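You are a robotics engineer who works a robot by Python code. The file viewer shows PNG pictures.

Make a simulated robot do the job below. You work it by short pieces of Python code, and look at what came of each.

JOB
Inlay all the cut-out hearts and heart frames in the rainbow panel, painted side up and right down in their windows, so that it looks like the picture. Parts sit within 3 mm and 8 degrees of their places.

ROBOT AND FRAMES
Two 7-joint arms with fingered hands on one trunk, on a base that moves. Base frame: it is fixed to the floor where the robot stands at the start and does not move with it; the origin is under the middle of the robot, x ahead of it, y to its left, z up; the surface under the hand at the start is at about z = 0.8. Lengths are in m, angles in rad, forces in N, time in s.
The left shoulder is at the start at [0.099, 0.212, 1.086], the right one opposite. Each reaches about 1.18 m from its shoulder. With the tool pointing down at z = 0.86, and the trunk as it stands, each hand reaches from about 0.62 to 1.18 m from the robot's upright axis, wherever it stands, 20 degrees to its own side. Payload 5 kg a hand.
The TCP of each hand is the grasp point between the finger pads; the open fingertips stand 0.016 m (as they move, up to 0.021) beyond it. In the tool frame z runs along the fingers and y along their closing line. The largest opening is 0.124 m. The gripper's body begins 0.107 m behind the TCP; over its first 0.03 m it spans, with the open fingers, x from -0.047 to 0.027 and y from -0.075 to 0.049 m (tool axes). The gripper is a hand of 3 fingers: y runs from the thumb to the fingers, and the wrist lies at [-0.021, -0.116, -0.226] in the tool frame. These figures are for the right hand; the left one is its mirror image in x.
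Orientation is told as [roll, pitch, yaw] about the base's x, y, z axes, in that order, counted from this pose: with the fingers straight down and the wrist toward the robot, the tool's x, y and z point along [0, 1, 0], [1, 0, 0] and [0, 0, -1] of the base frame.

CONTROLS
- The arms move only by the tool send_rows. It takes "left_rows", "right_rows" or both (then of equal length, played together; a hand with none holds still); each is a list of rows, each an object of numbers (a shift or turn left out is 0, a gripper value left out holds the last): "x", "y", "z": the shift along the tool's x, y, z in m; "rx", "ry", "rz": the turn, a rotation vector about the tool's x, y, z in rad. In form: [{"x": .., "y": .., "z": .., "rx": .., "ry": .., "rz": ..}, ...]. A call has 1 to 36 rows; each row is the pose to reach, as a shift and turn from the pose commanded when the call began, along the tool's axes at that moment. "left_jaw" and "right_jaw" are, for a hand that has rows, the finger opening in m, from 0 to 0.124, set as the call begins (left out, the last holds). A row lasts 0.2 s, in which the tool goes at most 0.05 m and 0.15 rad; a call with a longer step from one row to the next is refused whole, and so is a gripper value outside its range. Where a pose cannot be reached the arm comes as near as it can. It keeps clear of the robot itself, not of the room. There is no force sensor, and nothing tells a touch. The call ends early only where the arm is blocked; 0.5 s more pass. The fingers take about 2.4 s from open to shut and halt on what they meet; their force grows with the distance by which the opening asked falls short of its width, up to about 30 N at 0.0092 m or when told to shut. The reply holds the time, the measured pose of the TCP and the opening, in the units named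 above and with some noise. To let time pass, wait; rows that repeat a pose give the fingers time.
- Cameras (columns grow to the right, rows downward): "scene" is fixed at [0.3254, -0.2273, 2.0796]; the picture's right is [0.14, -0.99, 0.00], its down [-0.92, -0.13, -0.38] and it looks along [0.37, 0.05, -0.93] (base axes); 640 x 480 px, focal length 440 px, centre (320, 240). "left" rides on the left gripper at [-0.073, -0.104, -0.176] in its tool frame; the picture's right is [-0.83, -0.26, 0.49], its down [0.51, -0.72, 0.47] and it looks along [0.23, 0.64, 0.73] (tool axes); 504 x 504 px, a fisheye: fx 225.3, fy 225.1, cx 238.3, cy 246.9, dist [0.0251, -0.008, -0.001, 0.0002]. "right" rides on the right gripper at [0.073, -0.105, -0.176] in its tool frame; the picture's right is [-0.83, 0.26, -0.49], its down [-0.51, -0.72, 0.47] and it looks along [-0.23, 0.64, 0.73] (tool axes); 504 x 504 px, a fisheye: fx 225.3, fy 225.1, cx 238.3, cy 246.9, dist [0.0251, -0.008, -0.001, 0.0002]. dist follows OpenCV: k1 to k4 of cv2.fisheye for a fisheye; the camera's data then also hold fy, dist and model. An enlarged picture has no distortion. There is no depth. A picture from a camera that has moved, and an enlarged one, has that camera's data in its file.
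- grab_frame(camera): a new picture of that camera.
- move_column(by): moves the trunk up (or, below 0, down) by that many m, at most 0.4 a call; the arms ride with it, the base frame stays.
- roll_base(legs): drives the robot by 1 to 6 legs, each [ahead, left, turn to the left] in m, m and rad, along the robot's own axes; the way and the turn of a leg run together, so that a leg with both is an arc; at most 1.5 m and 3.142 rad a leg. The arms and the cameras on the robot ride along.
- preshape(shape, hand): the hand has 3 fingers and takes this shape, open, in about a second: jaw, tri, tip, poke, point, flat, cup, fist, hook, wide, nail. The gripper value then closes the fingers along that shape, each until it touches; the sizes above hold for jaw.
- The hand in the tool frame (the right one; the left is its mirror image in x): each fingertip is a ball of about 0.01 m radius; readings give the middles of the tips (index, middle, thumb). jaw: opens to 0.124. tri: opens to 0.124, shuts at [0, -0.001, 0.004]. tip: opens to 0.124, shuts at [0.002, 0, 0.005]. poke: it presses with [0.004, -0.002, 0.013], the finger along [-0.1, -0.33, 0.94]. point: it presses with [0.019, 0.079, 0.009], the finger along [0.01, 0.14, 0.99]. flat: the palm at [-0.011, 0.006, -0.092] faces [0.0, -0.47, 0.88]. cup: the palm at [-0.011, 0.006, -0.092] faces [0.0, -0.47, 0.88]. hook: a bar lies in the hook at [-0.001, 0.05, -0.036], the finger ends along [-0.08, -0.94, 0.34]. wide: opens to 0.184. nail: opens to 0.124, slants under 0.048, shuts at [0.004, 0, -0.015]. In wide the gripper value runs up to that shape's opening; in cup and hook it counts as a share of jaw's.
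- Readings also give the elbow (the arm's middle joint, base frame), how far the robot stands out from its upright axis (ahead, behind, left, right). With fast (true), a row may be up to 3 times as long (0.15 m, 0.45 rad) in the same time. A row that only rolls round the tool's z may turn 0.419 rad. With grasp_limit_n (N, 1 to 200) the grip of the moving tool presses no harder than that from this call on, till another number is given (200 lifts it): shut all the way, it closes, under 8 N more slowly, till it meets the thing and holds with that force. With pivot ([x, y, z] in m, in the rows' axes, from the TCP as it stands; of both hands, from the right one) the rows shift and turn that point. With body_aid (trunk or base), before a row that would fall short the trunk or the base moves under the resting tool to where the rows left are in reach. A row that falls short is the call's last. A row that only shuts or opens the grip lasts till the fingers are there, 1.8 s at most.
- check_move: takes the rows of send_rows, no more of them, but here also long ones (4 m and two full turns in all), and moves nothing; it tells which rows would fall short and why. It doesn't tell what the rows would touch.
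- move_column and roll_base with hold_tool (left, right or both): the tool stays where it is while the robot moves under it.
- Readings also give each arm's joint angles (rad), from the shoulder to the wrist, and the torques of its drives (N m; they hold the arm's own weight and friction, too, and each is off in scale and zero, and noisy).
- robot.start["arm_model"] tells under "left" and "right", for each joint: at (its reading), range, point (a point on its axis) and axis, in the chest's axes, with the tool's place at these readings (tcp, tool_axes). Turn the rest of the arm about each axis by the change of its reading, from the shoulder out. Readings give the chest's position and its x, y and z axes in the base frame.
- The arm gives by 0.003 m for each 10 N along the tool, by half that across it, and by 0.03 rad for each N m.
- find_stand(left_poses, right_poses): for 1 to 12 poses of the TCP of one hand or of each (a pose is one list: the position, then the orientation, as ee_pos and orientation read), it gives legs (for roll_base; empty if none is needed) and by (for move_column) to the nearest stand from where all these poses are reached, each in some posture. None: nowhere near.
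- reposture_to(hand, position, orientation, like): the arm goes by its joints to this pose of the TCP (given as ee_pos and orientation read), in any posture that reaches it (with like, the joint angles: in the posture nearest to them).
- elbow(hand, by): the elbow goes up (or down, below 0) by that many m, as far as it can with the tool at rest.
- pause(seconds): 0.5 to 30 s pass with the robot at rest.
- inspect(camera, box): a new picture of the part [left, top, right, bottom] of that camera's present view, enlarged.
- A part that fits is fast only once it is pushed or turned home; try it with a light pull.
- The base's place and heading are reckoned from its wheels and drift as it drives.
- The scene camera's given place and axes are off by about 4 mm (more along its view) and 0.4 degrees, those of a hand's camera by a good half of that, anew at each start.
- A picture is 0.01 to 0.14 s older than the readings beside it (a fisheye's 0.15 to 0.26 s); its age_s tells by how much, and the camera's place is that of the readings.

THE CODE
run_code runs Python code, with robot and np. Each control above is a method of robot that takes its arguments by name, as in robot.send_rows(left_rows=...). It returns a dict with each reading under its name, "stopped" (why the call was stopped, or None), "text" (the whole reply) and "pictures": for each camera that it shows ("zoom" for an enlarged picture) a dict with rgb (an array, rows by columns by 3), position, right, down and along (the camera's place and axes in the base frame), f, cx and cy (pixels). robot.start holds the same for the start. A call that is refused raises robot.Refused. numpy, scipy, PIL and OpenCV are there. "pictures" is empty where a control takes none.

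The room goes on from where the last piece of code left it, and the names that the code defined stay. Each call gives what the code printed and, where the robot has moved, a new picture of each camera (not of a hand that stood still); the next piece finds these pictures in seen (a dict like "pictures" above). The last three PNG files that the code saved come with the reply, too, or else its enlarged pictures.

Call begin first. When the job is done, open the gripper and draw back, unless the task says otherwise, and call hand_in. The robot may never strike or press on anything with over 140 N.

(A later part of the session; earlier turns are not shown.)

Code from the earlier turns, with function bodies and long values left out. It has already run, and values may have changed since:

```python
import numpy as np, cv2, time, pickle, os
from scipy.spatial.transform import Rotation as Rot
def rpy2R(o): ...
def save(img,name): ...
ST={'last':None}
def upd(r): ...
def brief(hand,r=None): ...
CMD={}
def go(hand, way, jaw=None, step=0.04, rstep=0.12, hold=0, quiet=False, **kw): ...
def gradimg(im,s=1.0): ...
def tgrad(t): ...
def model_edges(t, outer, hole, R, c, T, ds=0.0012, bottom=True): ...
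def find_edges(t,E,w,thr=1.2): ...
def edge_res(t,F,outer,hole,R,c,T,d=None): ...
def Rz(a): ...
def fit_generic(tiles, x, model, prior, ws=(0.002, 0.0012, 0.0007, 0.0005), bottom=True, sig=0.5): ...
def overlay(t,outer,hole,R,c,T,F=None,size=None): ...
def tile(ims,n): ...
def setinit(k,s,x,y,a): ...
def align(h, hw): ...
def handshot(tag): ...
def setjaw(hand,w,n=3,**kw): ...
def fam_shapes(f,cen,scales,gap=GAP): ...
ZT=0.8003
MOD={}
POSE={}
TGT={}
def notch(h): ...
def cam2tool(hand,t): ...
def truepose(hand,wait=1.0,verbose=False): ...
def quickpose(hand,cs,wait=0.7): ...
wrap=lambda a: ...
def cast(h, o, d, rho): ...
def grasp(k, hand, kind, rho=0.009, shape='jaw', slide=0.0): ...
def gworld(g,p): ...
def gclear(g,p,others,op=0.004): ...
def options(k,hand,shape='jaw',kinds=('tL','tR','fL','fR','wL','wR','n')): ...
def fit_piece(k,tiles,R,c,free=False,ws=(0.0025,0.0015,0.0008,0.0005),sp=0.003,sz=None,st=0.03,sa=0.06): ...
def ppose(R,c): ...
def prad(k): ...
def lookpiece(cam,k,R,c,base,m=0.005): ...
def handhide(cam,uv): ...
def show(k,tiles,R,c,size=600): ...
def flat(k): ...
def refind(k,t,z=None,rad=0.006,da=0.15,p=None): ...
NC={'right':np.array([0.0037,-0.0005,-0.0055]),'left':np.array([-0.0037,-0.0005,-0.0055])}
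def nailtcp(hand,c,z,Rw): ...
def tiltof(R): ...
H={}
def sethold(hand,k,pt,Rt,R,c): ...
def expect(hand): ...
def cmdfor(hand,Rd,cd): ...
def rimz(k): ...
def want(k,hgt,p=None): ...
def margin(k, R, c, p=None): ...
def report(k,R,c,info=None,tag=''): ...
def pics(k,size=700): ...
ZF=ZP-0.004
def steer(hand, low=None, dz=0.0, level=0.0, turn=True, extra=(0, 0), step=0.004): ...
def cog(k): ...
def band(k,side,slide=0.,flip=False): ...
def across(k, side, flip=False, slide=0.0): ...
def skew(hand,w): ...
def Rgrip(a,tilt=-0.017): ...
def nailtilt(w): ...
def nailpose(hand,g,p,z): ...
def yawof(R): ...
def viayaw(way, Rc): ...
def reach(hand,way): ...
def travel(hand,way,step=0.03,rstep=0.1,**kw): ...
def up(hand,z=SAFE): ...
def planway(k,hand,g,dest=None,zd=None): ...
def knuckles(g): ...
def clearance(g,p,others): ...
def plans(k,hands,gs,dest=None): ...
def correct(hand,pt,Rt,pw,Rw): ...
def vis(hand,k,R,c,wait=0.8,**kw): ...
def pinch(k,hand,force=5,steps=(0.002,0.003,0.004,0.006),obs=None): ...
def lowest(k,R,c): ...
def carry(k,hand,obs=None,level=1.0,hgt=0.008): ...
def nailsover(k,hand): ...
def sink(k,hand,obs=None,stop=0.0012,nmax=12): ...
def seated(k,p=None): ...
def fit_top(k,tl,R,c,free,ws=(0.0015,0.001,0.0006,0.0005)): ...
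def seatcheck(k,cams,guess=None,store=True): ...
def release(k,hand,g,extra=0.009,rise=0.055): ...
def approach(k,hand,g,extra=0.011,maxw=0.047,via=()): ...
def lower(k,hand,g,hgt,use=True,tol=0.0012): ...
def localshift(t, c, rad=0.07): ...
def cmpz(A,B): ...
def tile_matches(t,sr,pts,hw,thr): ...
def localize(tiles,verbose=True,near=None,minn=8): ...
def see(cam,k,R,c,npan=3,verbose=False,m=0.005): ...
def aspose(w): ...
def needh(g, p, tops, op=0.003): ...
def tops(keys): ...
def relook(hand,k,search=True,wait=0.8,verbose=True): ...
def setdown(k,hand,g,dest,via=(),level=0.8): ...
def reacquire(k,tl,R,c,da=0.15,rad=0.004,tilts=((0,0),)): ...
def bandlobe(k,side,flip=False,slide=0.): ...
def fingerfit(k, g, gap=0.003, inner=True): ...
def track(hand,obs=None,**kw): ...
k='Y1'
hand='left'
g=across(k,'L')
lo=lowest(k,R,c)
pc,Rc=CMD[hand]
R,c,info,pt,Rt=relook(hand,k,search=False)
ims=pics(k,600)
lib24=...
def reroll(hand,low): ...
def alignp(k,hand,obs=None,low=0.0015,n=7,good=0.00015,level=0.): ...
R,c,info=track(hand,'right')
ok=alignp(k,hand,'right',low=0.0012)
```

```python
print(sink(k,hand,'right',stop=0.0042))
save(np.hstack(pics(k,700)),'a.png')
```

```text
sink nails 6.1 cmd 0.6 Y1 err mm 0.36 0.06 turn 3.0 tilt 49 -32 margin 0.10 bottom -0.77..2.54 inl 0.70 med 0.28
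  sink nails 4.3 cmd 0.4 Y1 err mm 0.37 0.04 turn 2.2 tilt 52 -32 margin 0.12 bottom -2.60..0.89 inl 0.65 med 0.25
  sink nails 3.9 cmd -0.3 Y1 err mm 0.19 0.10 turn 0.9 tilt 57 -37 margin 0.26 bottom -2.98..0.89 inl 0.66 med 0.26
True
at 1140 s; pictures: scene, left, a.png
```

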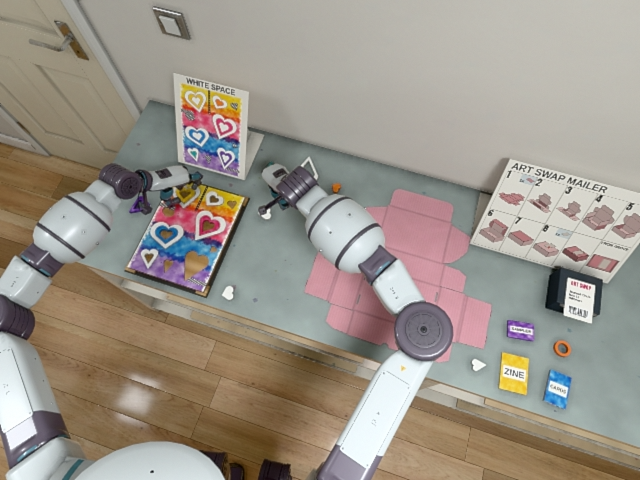

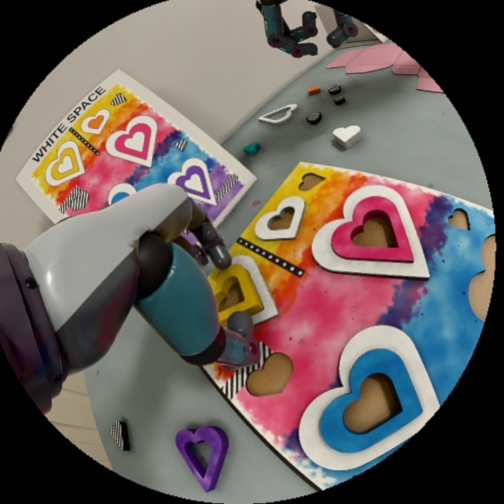

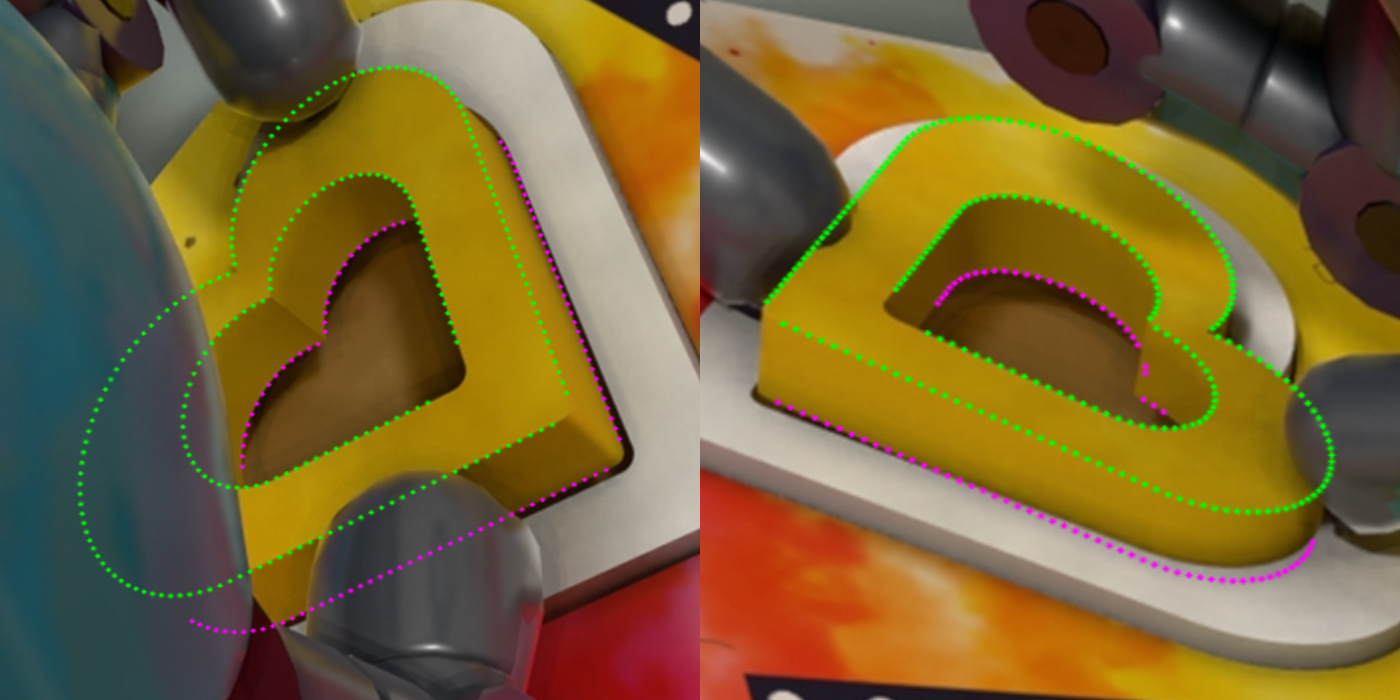

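```python
pc,Rc=CMD[hand]; go(hand,[(pc,Rc),(pc+[0,0,0.001],Rc),(pc+[0,0,0.003],Rc)],jaw=0.056,quiet=True,hold=2); upd(robot.pause(seconds=0.5))
pc,Rc=CMD[hand]; go(hand,[(pc+[0,0,0.012],Rc),(pc+[0,0,0.055],Rc)],step=0.012,quiet=True); upd(robot.pause(seconds=1.0)); H.pop(hand,None)
ok=seatcheck(k,['right','left']); print(ok,POSE[k]); ims=pics(k,700)
save(np.hstack(ims),'a.png')
```

```text
seat Y1 err mm -0.21 0.24 turn 10.9 tilt 2 2 margin -0.02 bottom -7.99..-7.82 inl 0.80 med 0.31
  over the floor -0.09..0.08 mm ['right', 'left']
True [0.9337 0.2961 0.0913]
at 1145 s; pictures: scene, left, a.png
```

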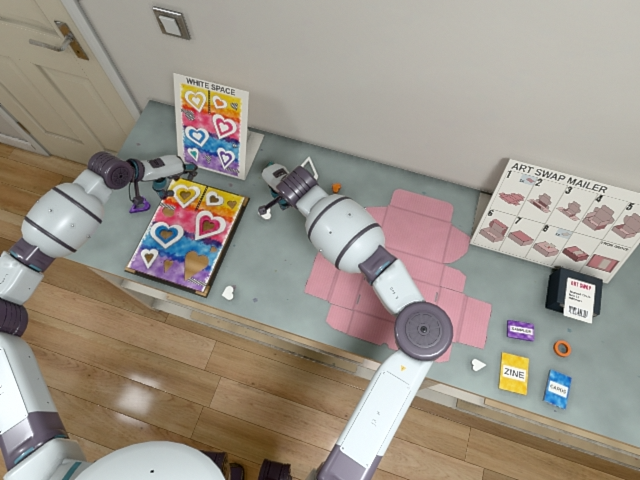

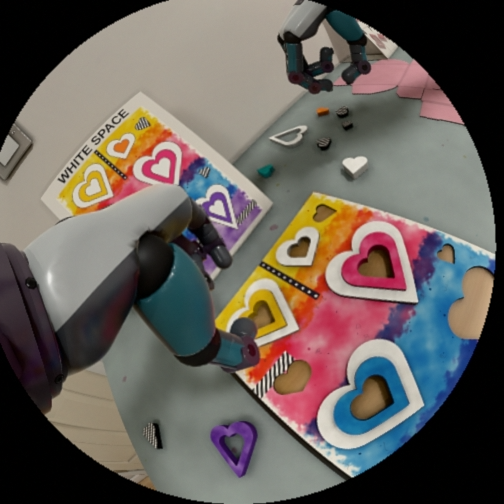

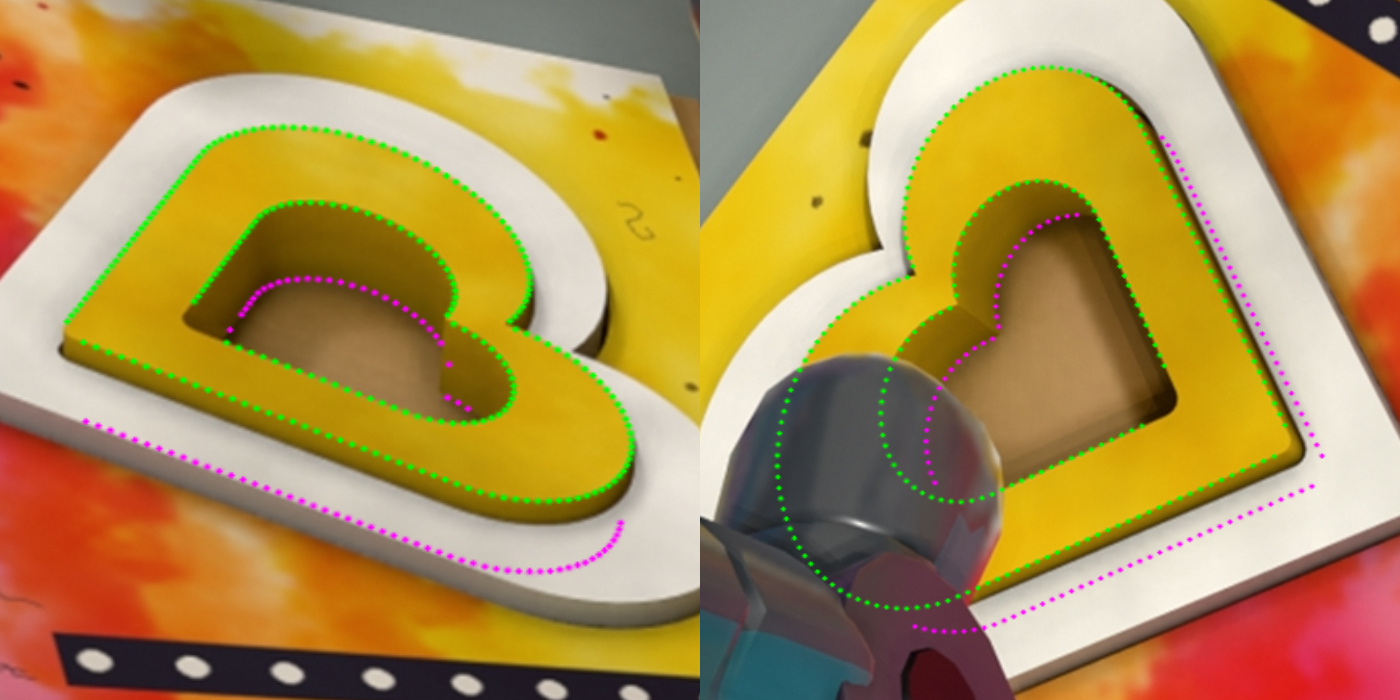

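```python
travel('left',[up('left',0.91),([0.90,0.50,0.91],rpy2R([0,0,-0.6]))]); upd(robot.pause(seconds=0.8))
for kk in ('B1','P1','Y1'): print(seatcheck(kk,['scene','left','right']),POSE[kk])
for kk in ('B2','P2','O1','S1','S3','S2'):
    gs=[across(kk,s,flip=f) for s in 'LRW' for f in (False,True)]
    plans(kk,['right'],[g_ for g_ in gs if -1.9<gworld(g_,POSE[kk])[1]<1.3 and -1.5<gworld(g_,TGT[kk])[1]<1.4])
save(np.hstack(pics('Y1',500)),'a.png')
```

```text
seat B1 err mm 0.23 0.05 turn 0.0 tilt 2 2 margin 0.23 bottom -8.02..-7.83 inl 0.96 med 0.36
  over the floor -0.12..0.07 mm ['scene', 'left', 'right']
True [0.793  0.3205 0.1556]
  seat P1 err mm -0.45 -0.28 turn 4.1 tilt 1 -1 margin -0.18 bottom -7.93..-7.82 inl 0.95 med 0.28
  over the floor -0.03..0.08 mm ['scene', 'left', 'right']
True [ 0.8368  0.199  -0.4297]
  seat Y1 err mm -0.17 0.25 turn 10.9 tilt 4 1 margin 0.00 bottom -8.02..-7.80 inl 0.96 med 0.35
  over the floor -0.12..0.11 mm ['scene', 'left', 'right']
True [0.9338 0.2961 0.0906]
B2 right acrossL w 33 cog -7 tip 7 yaw -1.87 -> -0.57 pick 269 P2 place 7 T0 OK
B2 right acrossR w 37 cog 4 tip 8 yaw -0.48 -> 0.82 pick 207 P2 place 46 T0 OK
P2 right acrossR w 36 cog 3 tip 18 yaw -0.50 -> 0.47 pick 36 S1 place 22 O0 OK
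P2 right acrossWf w 41 cog 5 tip 36 yaw 0.20 -> 1.17 pick 61 S1 place 48 Y0 right hand would fall short: row 5, 6 (row 5: joint 7 at its end (1 is at the shoulder); short by 0.031 m and 0.157 rad; another p
O1 right acrossR w 27 cog 4 tip 8 yaw -1.27 -> 0.18 pick 37 V0 place 1 P0 OK
O1 right acrossWf w 34 cog 2 tip 23 yaw -0.31 -> 1.14 pick -6 S2 place 5 Y0 right hand would fall short: row 6, 7 (row 6: joint 7 at its end (1 is at the shoulder); short by 0.096 m and 0.349 rad; another p
S1 right acrossL w 27 cog -3 tip 12 yaw 0.06 -> -0.59 pick 15 V0 place 10 P0 OK
S1 right acrossW w 31 cog 4 tip 28 yaw -0.69 -> -1.34 pick 18 V0 place -4 O0 OK
S3 right acrossR w 20 cog 2 tip 9 yaw -0.75 -> 0.16 pick 16 S2 place 1 P0 OK
S3 right acrossWf w 23 cog 3 tip 20 yaw -0.01 -> 0.91 pick 41 S2 place 3 P0 OK
S2 right acrossWf w 42 cog 1 tip 28 yaw -1.52 -> 1.17 pick 10 S3 place 21 B0 right hand would fall short: row 7, 8 (row 7: joint 7 at its end (1 is at the shoulder); short by 0.036 m and 0.192 rad; another p
at 1148 s; pictures: scene, left, a.png
```

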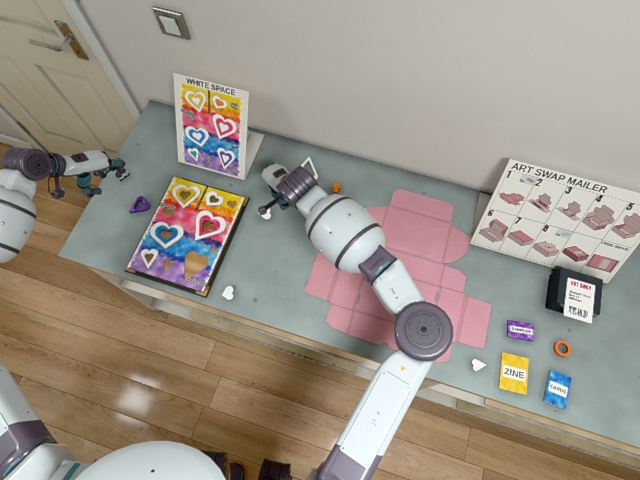

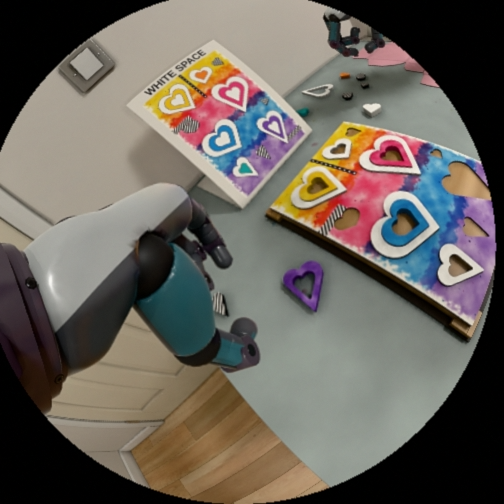

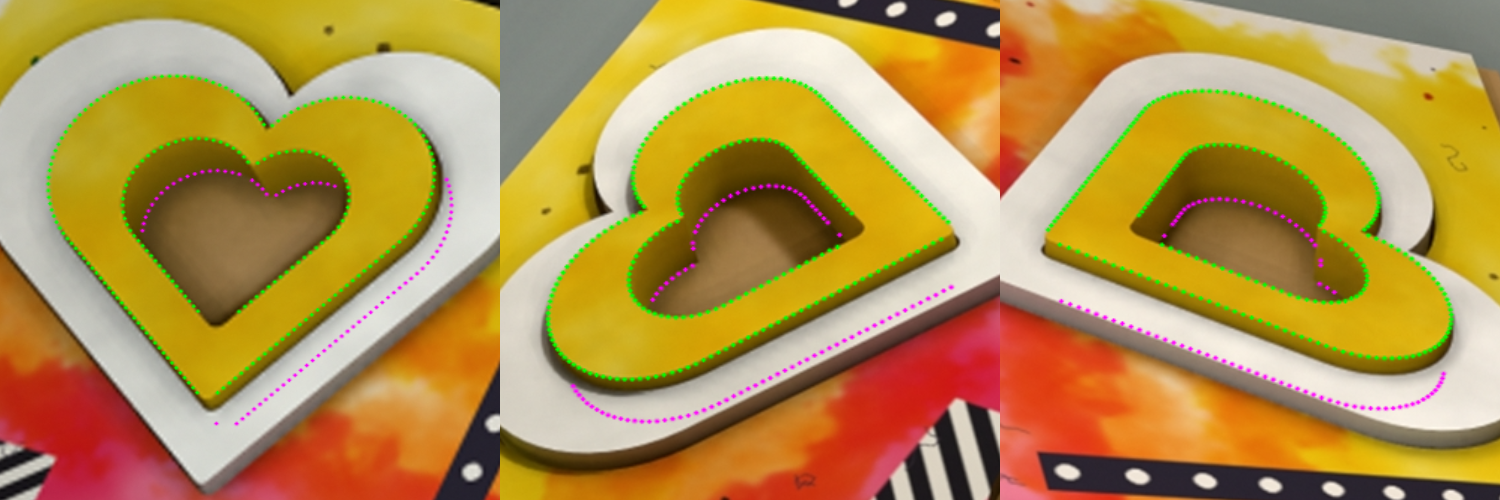

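```python
k='P2'; hand='right'; g=across(k,'R')
info=approach(k,hand,g,extra=0.006); assert info['inl']>0.3
lower(k,hand,g,0.009,tol=0.0009); ims=pics(k,600)
ims+=pinch(k,hand,force=4,steps=(0.003,0.004,0.006))
save(np.hstack(ims),'a.png')
```

```text
seen P2 [ 0.9126  0.0322 -1.4037] moved [ 0.6627 -0.2581  0.4546] inl 0.53 med 0.49 loc (54, array([-0.9,  0.7, -0.2]))
  at 20.9 nails off [ 0.2635 -0.1716 -0.041 ] part moved [-0.0373  0.0443  1.2961] inl 0.56 grip 0.042
  at 9.0 nails off [-0.1158  0.5424  0.8364] part moved [-0.0178  0.1703 -1.7811] inl 0.41 grip 0.042
  at 9.0 nails off [ 0.0532 -0.6072 -0.1593] part moved [-0.0452  0.1892 -2.176 ] inl 0.44 grip 0.042
  seen P2 [ 0.913   0.0326 -1.3607] moved [ 0.4813  0.4522 42.9445] inl 0.37 med 0.64 loc (45, array([-0.3,  0.5, -0.1]))
  grip 0.0283 [[0.0034, 0.0232, -0.0144], [-0.013, -0.004, -0.066], [0.0028, -0.0259, -0.0169]]
  lift: nails 11.4 bottom -0.1..1.5 tilt(tool x,y) [0.018 0.06 ] in hand [ 4.  -5.5 -8.9] inl 0.57 grip 0.0276
  lift: nails 15.0 bottom 3.7..5.3 tilt(tool x,y) [0.017 0.058] in hand [ 4.1 -5.7 -9.1] inl 0.56 grip 0.0276
  lift: nails 20.9 bottom 9.6..11.1 tilt(tool x,y) [0.019 0.056] in hand [ 4.1 -5.7 -9.1] inl 0.55 grip 0.0276
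at 1165 s; pictures: scene, right, a.png
```

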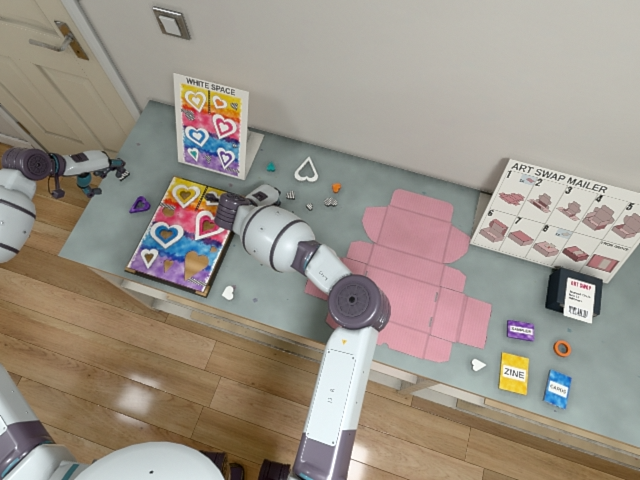

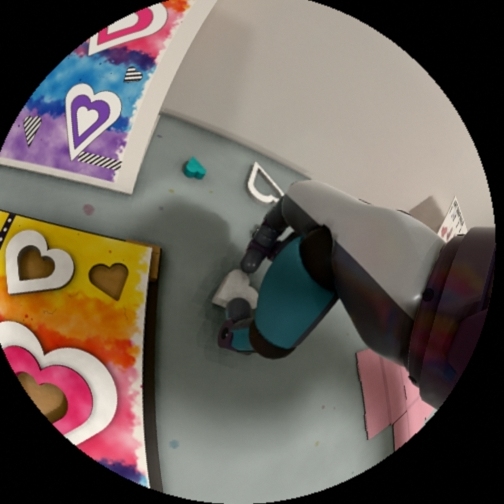

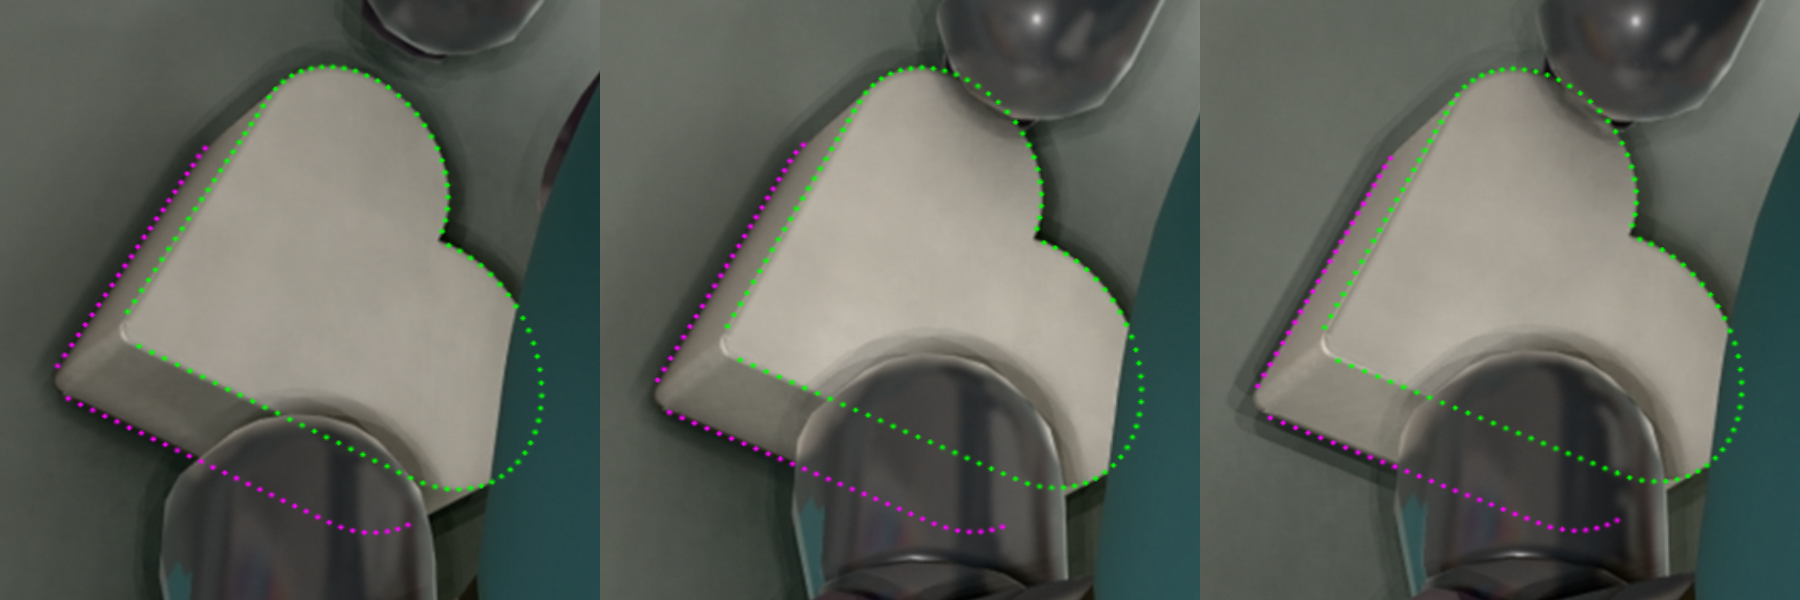

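```python
carry(k,hand,obs='left',level=0.9); brief(hand)
ok=alignp(k,hand,'left'); ims=pics(k,600)
if ok: print(sink(k,hand,'left',stop=0.003))
save(np.hstack(ims[-1:]+pics(k,600)),'a.png')
```

```text
over P2 err mm -1.86 0.33 turn -0.4 tilt 16 -23 margin -1.05 bottom 8.36..9.54 inl 0.68 med 0.16
right t 1169.9 pos [0.8431, 0.1978, 0.841] ori [0.02, -0.057, 0.366] grip 0.0275 q [2.344, 0.19, -1.883, 1.497, -2.054, 0.922, -1.936] stopped None
  align P2 err mm -0.30 -0.50 turn -0.5 tilt 17 -23 margin -0.12 bottom 1.41..2.60 inl 0.70 med 0.21
  shift grid by [0.36 0.46]
  align P2 err mm 0.65 -0.10 turn -0.6 tilt 16 -18 margin -0.19 bottom 1.52..2.52 inl 0.71 med 0.24
  shift grid by [0.33 0.43]
  align P2 err mm 0.10 0.10 turn 5.4 tilt 16 -19 margin 0.27 bottom 1.47..2.51 inl 0.69 med 0.27
  sink nails 10.6 cmd 0.9 P2 err mm 0.15 0.08 turn 5.0 tilt 17 -18 margin 0.24 bottom -0.64..0.40 inl 0.55 med 0.20
  sink nails 9.3 cmd 0.1 P2 err mm -0.31 0.07 turn 4.9 tilt 18 -17 margin 0.15 bottom -1.95..-0.90 inl 0.48 med 0.18
  sink nails 6.8 cmd 0.6 P2 err mm -0.29 0.07 turn 6.2 tilt 18 -15 margin 0.15 bottom -4.30..-3.34 inl 0.54 med 0.20
  sink nails 4.8 cmd 0.6 P2 err mm -0.31 0.08 turn 5.5 tilt 18 -16 margin 0.15 bottom -6.32..-5.30 inl 0.46 med 0.17
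  sink nails 2.9 cmd 0.5 P2 err mm -0.37 0.26 turn 2.4 tilt 14 -15 margin 0.11 bottom -8.12..-7.27 inl 0.48 med 0.32
True
at 1185 s; pictures: scene, right, a.png
```

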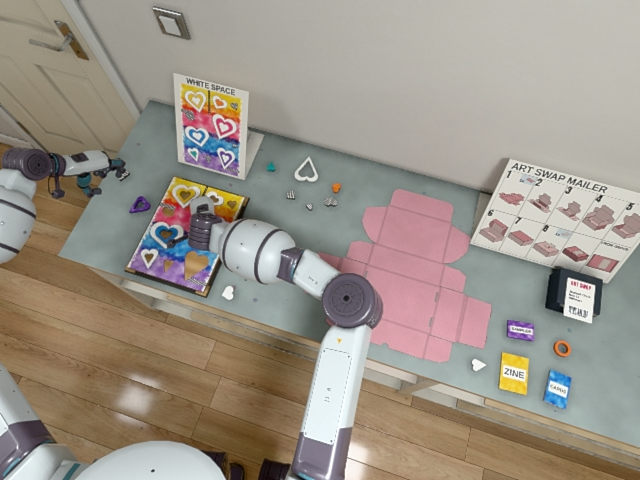

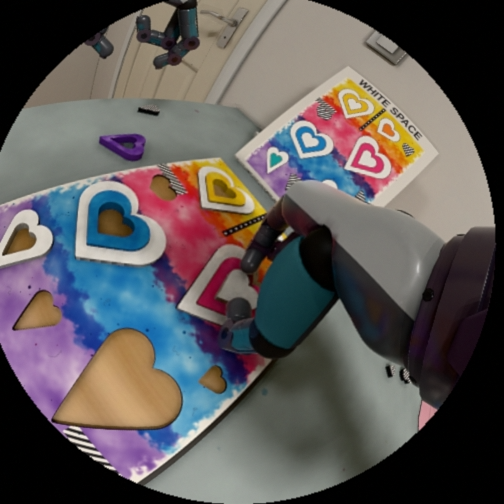

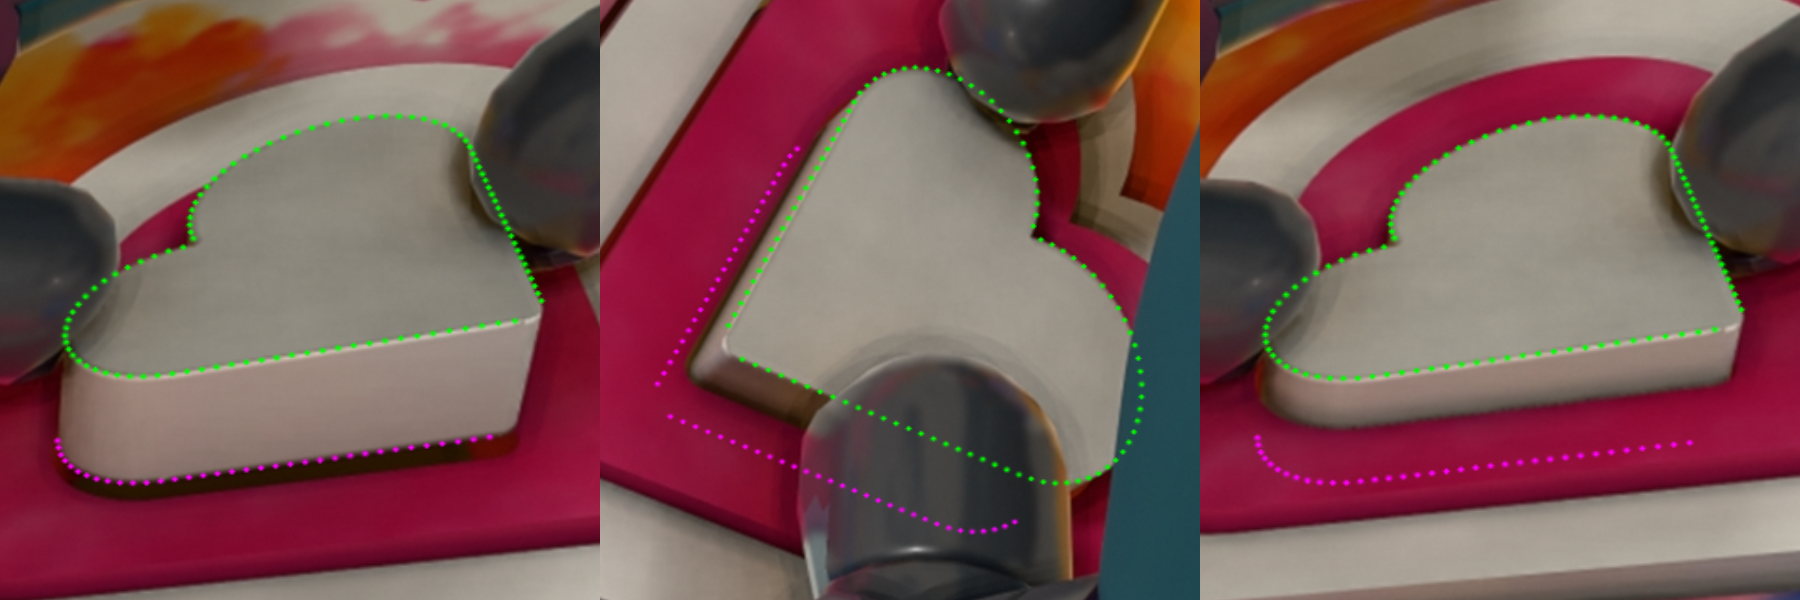

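```python
release(k,hand,g,extra=0.003)
ok=seatcheck(k,['right','left']); print(ok,POSE[k]); ims=pics(k,450)
assert ok
k='B2'; g=across(k,'R')
info=approach(k,hand,g,extra=0.006); assert info['inl']>0.3
lower(k,hand,g,0.009,tol=0.0009)
ims+=[cv2.resize(i_,(450,450)) for i_ in pinch(k,hand,force=4,steps=(0.003,0.004,0.006))]
save(np.hstack(ims),'a.png')
```

```text
seat P2 err mm -0.37 0.21 turn -1.1 tilt -4 13 margin 0.17 bottom -11.19..-10.65 inl 0.87 med 0.21
  over the floor -0.30..0.25 mm ['right', 'left']
True [ 0.8363  0.1994 -0.4293]
  seen B2 [ 0.6396  0.0903 -1.1515] moved [ 0.2612 -0.0619 -6.1939] inl 0.42 med 0.84 loc (141, array([ 0.8, -1. , -0. ]))
  at 20.9 nails off [-0.782   0.0927  0.2921] part moved [0.0131 0.0129 8.0138] inl 0.41 grip 0.0426
  at 9.0 nails off [-0.6978  0.261   1.2069] part moved [-0.0337  0.0754 -2.6558] inl 0.44 grip 0.0426
  at 9.0 nails off [ 0.3476  0.4136 -0.8384] part moved [-0.0269  0.0784 -6.5741] inl 0.41 grip 0.0426
  at 9.0 nails off [-0.0617  0.2747 -0.3504] part moved [ 0.0192  0.1086 -3.8803] inl 0.43 grip 0.0426
  seen B2 [ 0.6396  0.0905 -1.1451] moved [0.0084 0.2046 6.4407] inl 0.40 med 0.79 loc (139, array([0.8, 1.1, 0.2]))
  grip 0.0292 [[0.0041, 0.0244, -0.0149], [-0.0127, -0.0031, -0.067], [0.0028, -0.0261, -0.0157]]
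  lift: nails 12.0 bottom 0.8..3.6 tilt(tool x,y) [0.083 0.027] in hand [ 0.8 -2.5 -9.4] inl 0.43 grip 0.0289
  lift: nails 15.9 bottom 4.1..6.8 tilt(tool x,y) [0.079 0.027] in hand [ 0.7 -3.1 -8.8] inl 0.53 grip 0.0277
  lift: nails 22.3 bottom 10.4..13.1 tilt(tool x,y) [0.079 0.031] in hand [ 0.6 -3.  -8.7] inl 0.53 grip 0.0277
at 1207 s; pictures: scene, right, a.png
```

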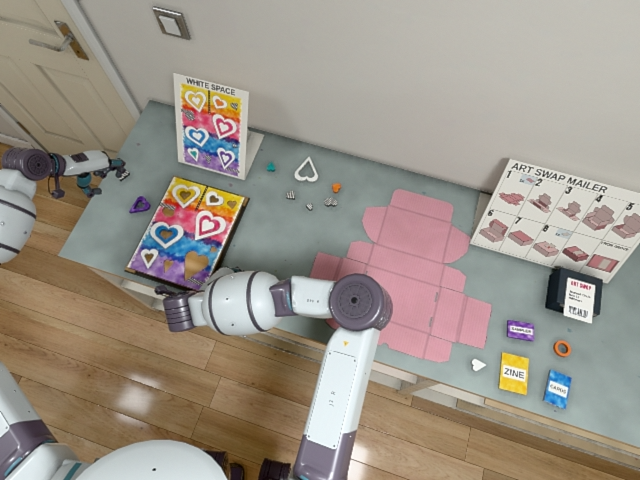

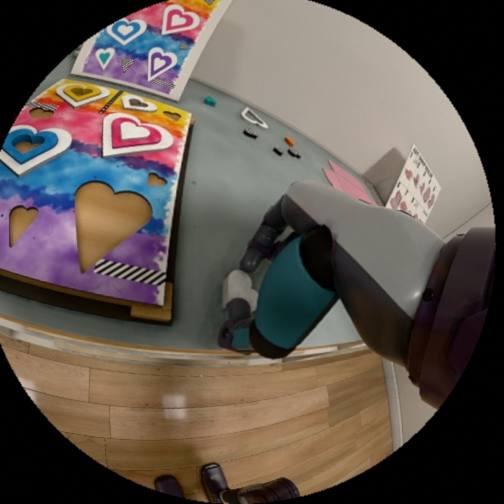

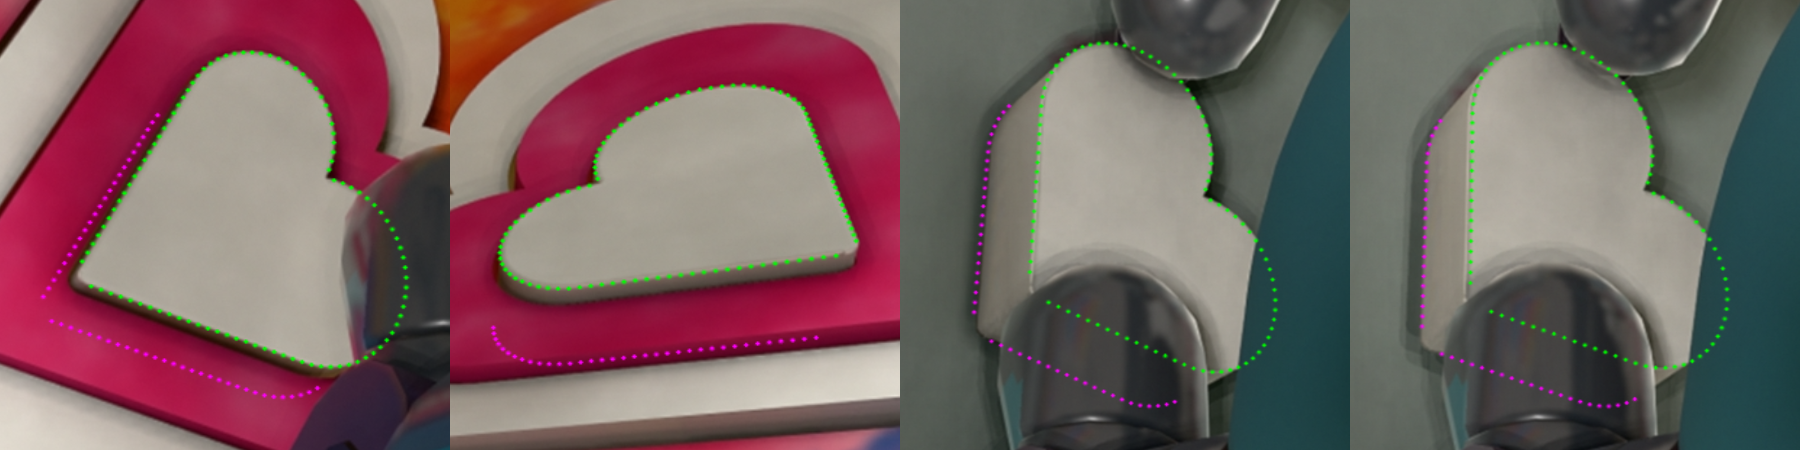

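```python
carry(k,hand,obs='left',level=0.9); brief(hand)
ok=alignp(k,hand,'left',level=0.7); ims=pics(k,600)
if ok: print(sink(k,hand,'left',stop=0.003))
save(np.hstack(ims[-1:]+pics(k,600)),'a.png')
```

```text
over B2 err mm -1.56 -0.89 turn -13.7 tilt -29 4 margin -1.38 bottom 7.45..8.38 inl 0.64 med 0.16
right t 1212.6 pos [0.7943, 0.3224, 0.8406] ori [0.076, -0.029, 0.707] grip 0.0275 q [2.283, 0.04, -1.789, 1.358, -1.855, 0.81, -2.325] stopped None
  align B2 err mm -0.04 -0.49 turn 7.4 tilt -35 10 margin 0.01 bottom 0.25..1.46 inl 0.57 med 0.46
  shift grid by [0.34 0.35]
  align B2 err mm -0.10 0.54 turn 5.3 tilt -42 11 margin -0.11 bottom 1.19..2.61 inl 0.61 med 0.35
  shift grid by [-0.47 -0.28]
  align B2 err mm 0.87 0.36 turn -3.5 tilt -38 3 margin -0.48 bottom 1.26..2.47 inl 0.63 med 0.17
  shift grid by [0.29 0.11]
  align B2 err mm -0.66 -0.45 turn -3.6 tilt -34 10 margin -0.35 bottom 2.04..3.20 inl 0.63 med 0.18
  align B2 err mm 0.37 -0.34 turn -4.5 tilt -36 8 margin -0.07 bottom 2.04..3.23 inl 0.64 med 0.17
  shift grid by [ 0.5  -0.06]
  align B2 err mm 0.68 0.69 turn -7.3 tilt -41 17 margin -0.52 bottom 2.38..3.86 inl 0.62 med 0.20
  align B2 err mm -0.24 0.45 turn 0.4 tilt -43 18 margin -0.03 bottom 1.36..2.89 inl 0.64 med 0.25
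at 1230 s; pictures: scene, right, a.png
```

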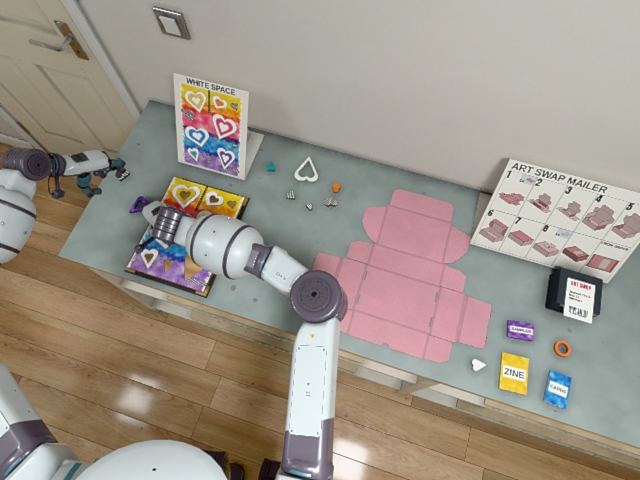

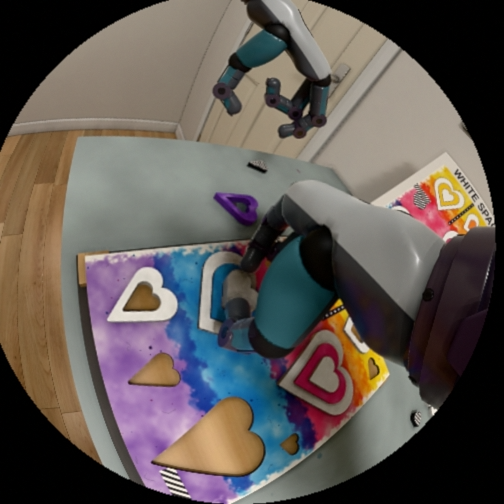

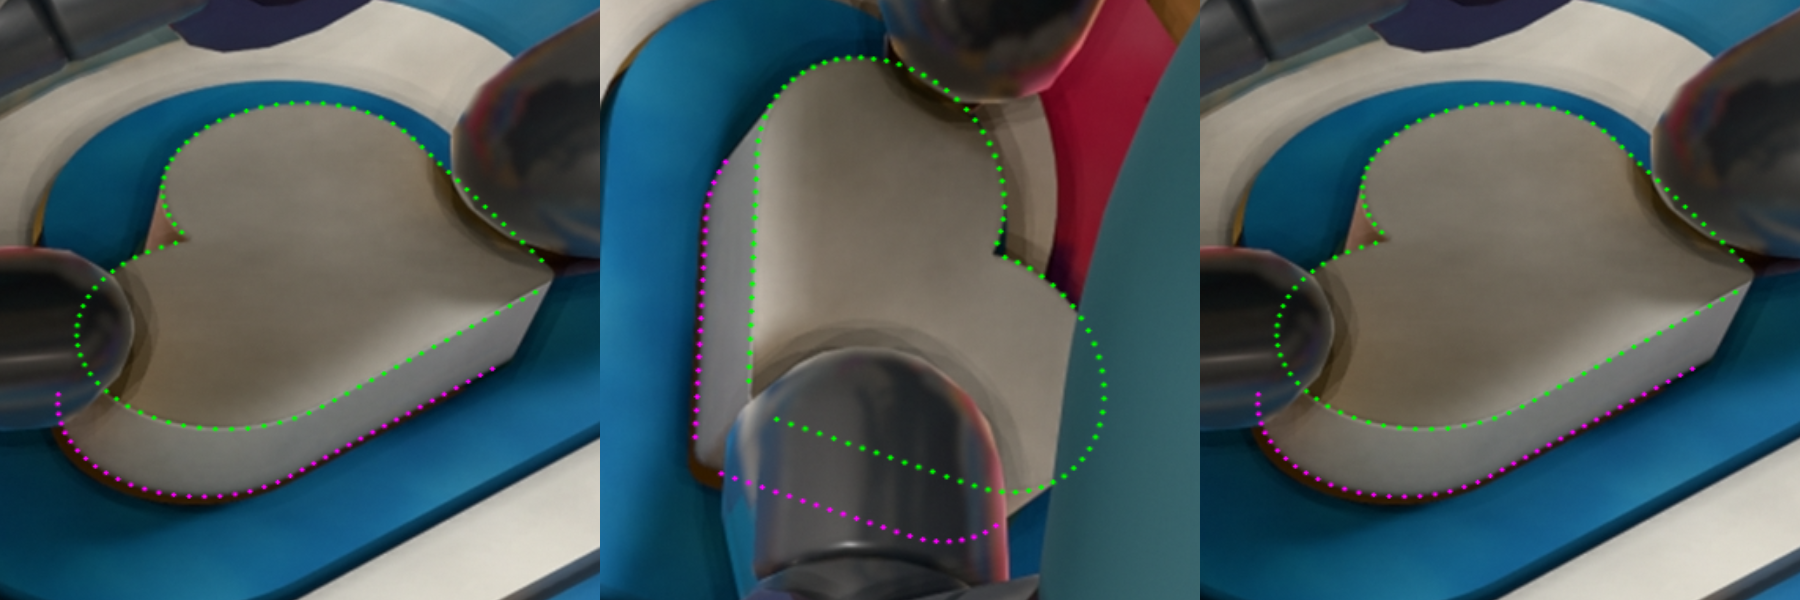

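```python
lib25=r'''
def sink(k,hand,obs=None,stop=0.0025,nmax=16):
    depth=rimz(k)-ZF; pre0=(CMD[hand][0]-ST['pt'][0])[2]; slides=0; prev=None
    for i in range(nmax):
        R,c,_=ST['fit']; m=margin(k,R,c); nz=nailsover(k,hand); pc,Rc=CMD[hand]
        cb=c-R[:,2]*MOD[k]['T']; e=TGT[k][:2]-cb[:2]; entered=m[2]<-0.0005
        if (nz<stop and (entered or slides>=3)) or m[2]<-depth+0.0007: return entered
        stuck=prev is not None and not entered and m[2]<0.0009 and m[2]>prev[0]-0.0004 and prev[1]
        if m[1]>0.0003 and m[0]<-0.00025: steer(hand,dz=0); down=False; tag='steer'
        elif stuck or nz<stop:
            slides+=1
            if slides>5: return False
            u=e/np.linalg.norm(e)*max(0.0008,np.linalg.norm(e)); go(hand,[(pc+np.r_[u,0],Rc)],quiet=True); down=False; tag='slide'
        else:
            dz=0.002 if (nz>stop+0.0025 and (entered or m[2]>0.0013)) else 0.001
            if entered and nz>stop+0.005: dz=0.003
            go(hand,[(pc-[0,0,dz],Rc)],quiet=True,step=0.002); down=True; tag='down '
        prev=(m[2],down)
        R,c,info=track(hand,obs); report(k,R,c,info,'  %s nails %.1f push %.1f'%(tag,nailsover(k,hand)*1000,(pre0-(CMD[hand][0]-ST['pt'][0])[2])*1000))
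        if pre0-(CMD[hand][0]-ST['pt'][0])[2]>0.0035: return False
    return False
'''
open('lib25.py','w').write(lib25); exec(lib25)
print(sink(k,hand,'left',stop=0.003))
save(np.hstack(pics(k,600)),'a.png')
```

```text
down  nails 11.1 push -0.0 B2 err mm -0.23 0.46 turn -0.2 tilt -43 19 margin -0.03 bottom -0.66..0.89 inl 0.53 med 0.39
  down  nails 9.7 push -0.4 B2 err mm -0.26 0.49 turn -0.5 tilt -40 17 margin -0.07 bottom -1.92..-0.49 inl 0.48 med 0.30
  down  nails 8.7 push -0.4 B2 err mm -0.24 0.50 turn -3.6 tilt -39 18 margin -0.05 bottom -2.97..-1.55 inl 0.47 med 0.35
  down  nails 4.7 push -1.4 B2 err mm -0.17 -0.38 turn -0.9 tilt -37 17 margin 0.05 bottom -6.87..-5.52 inl 0.45 med 0.21
  down  nails 3.4 push -1.7 B2 err mm -0.73 -0.30 turn -1.2 tilt -39 18 margin -0.27 bottom -8.27..-6.86 inl 0.45 med 0.22
  down  nails 2.4 push -1.6 B2 err mm -0.69 -1.21 turn -2.0 tilt -37 21 margin -0.94 bottom -9.17..-7.77 inl 0.45 med 0.20
True
at 1239 s; pictures: scene, right, a.png
```

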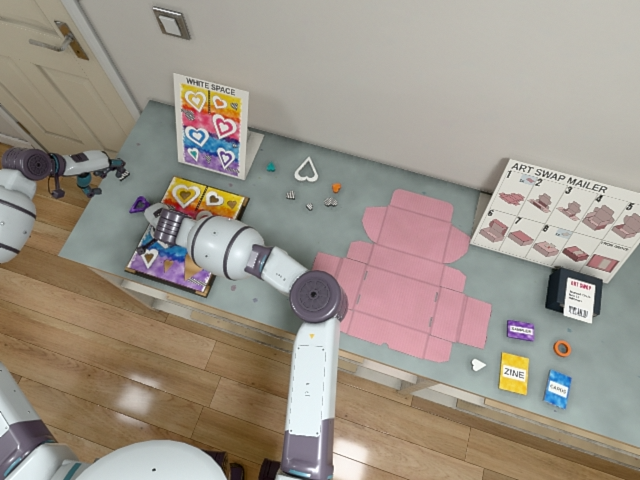

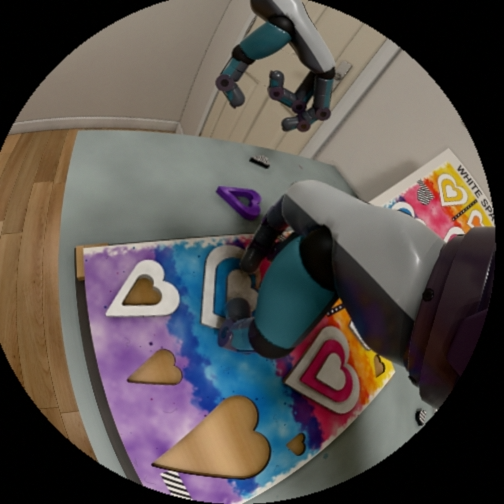

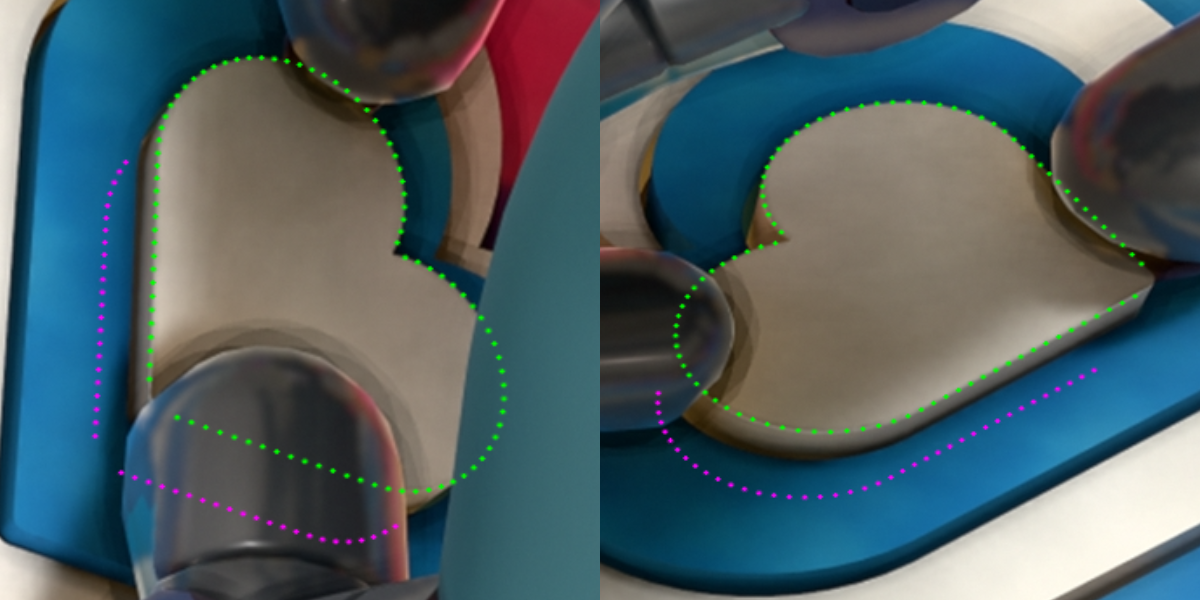

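```python
print(k,hand,g)
release(k,hand,g,extra=0.003)
seatcheck('B2',['right','left'])
```

```text
B2 right {'c': array([0.0002, 0.0041]), 'a': np.float64(0.6666407839613607), 'w': np.float64(0.036626181102235485), 'y': array([0.7859, 0.6183]), 'balls': array([[ 0.0201,  0.0197],
       [ 0.0201,  0.0197],
       [-0.0197, -0.0116]]), 'name': 'acrossR', 'cog': np.float64(0.004110486960023537), 'fromtip': np.float64(0.007520538869357627)}
  seat B2 err mm -0.37 -1.50 turn -18.2 tilt 14 53 margin -1.16 bottom -12.39..-10.14 inl 0.63 med 0.41
  over the floor -1.49..0.76 mm ['right', 'left']
at 1243 s; pictures: scene, right, 3369_zoom.png, 3370_zoom.png, 3371_zoom.png
```

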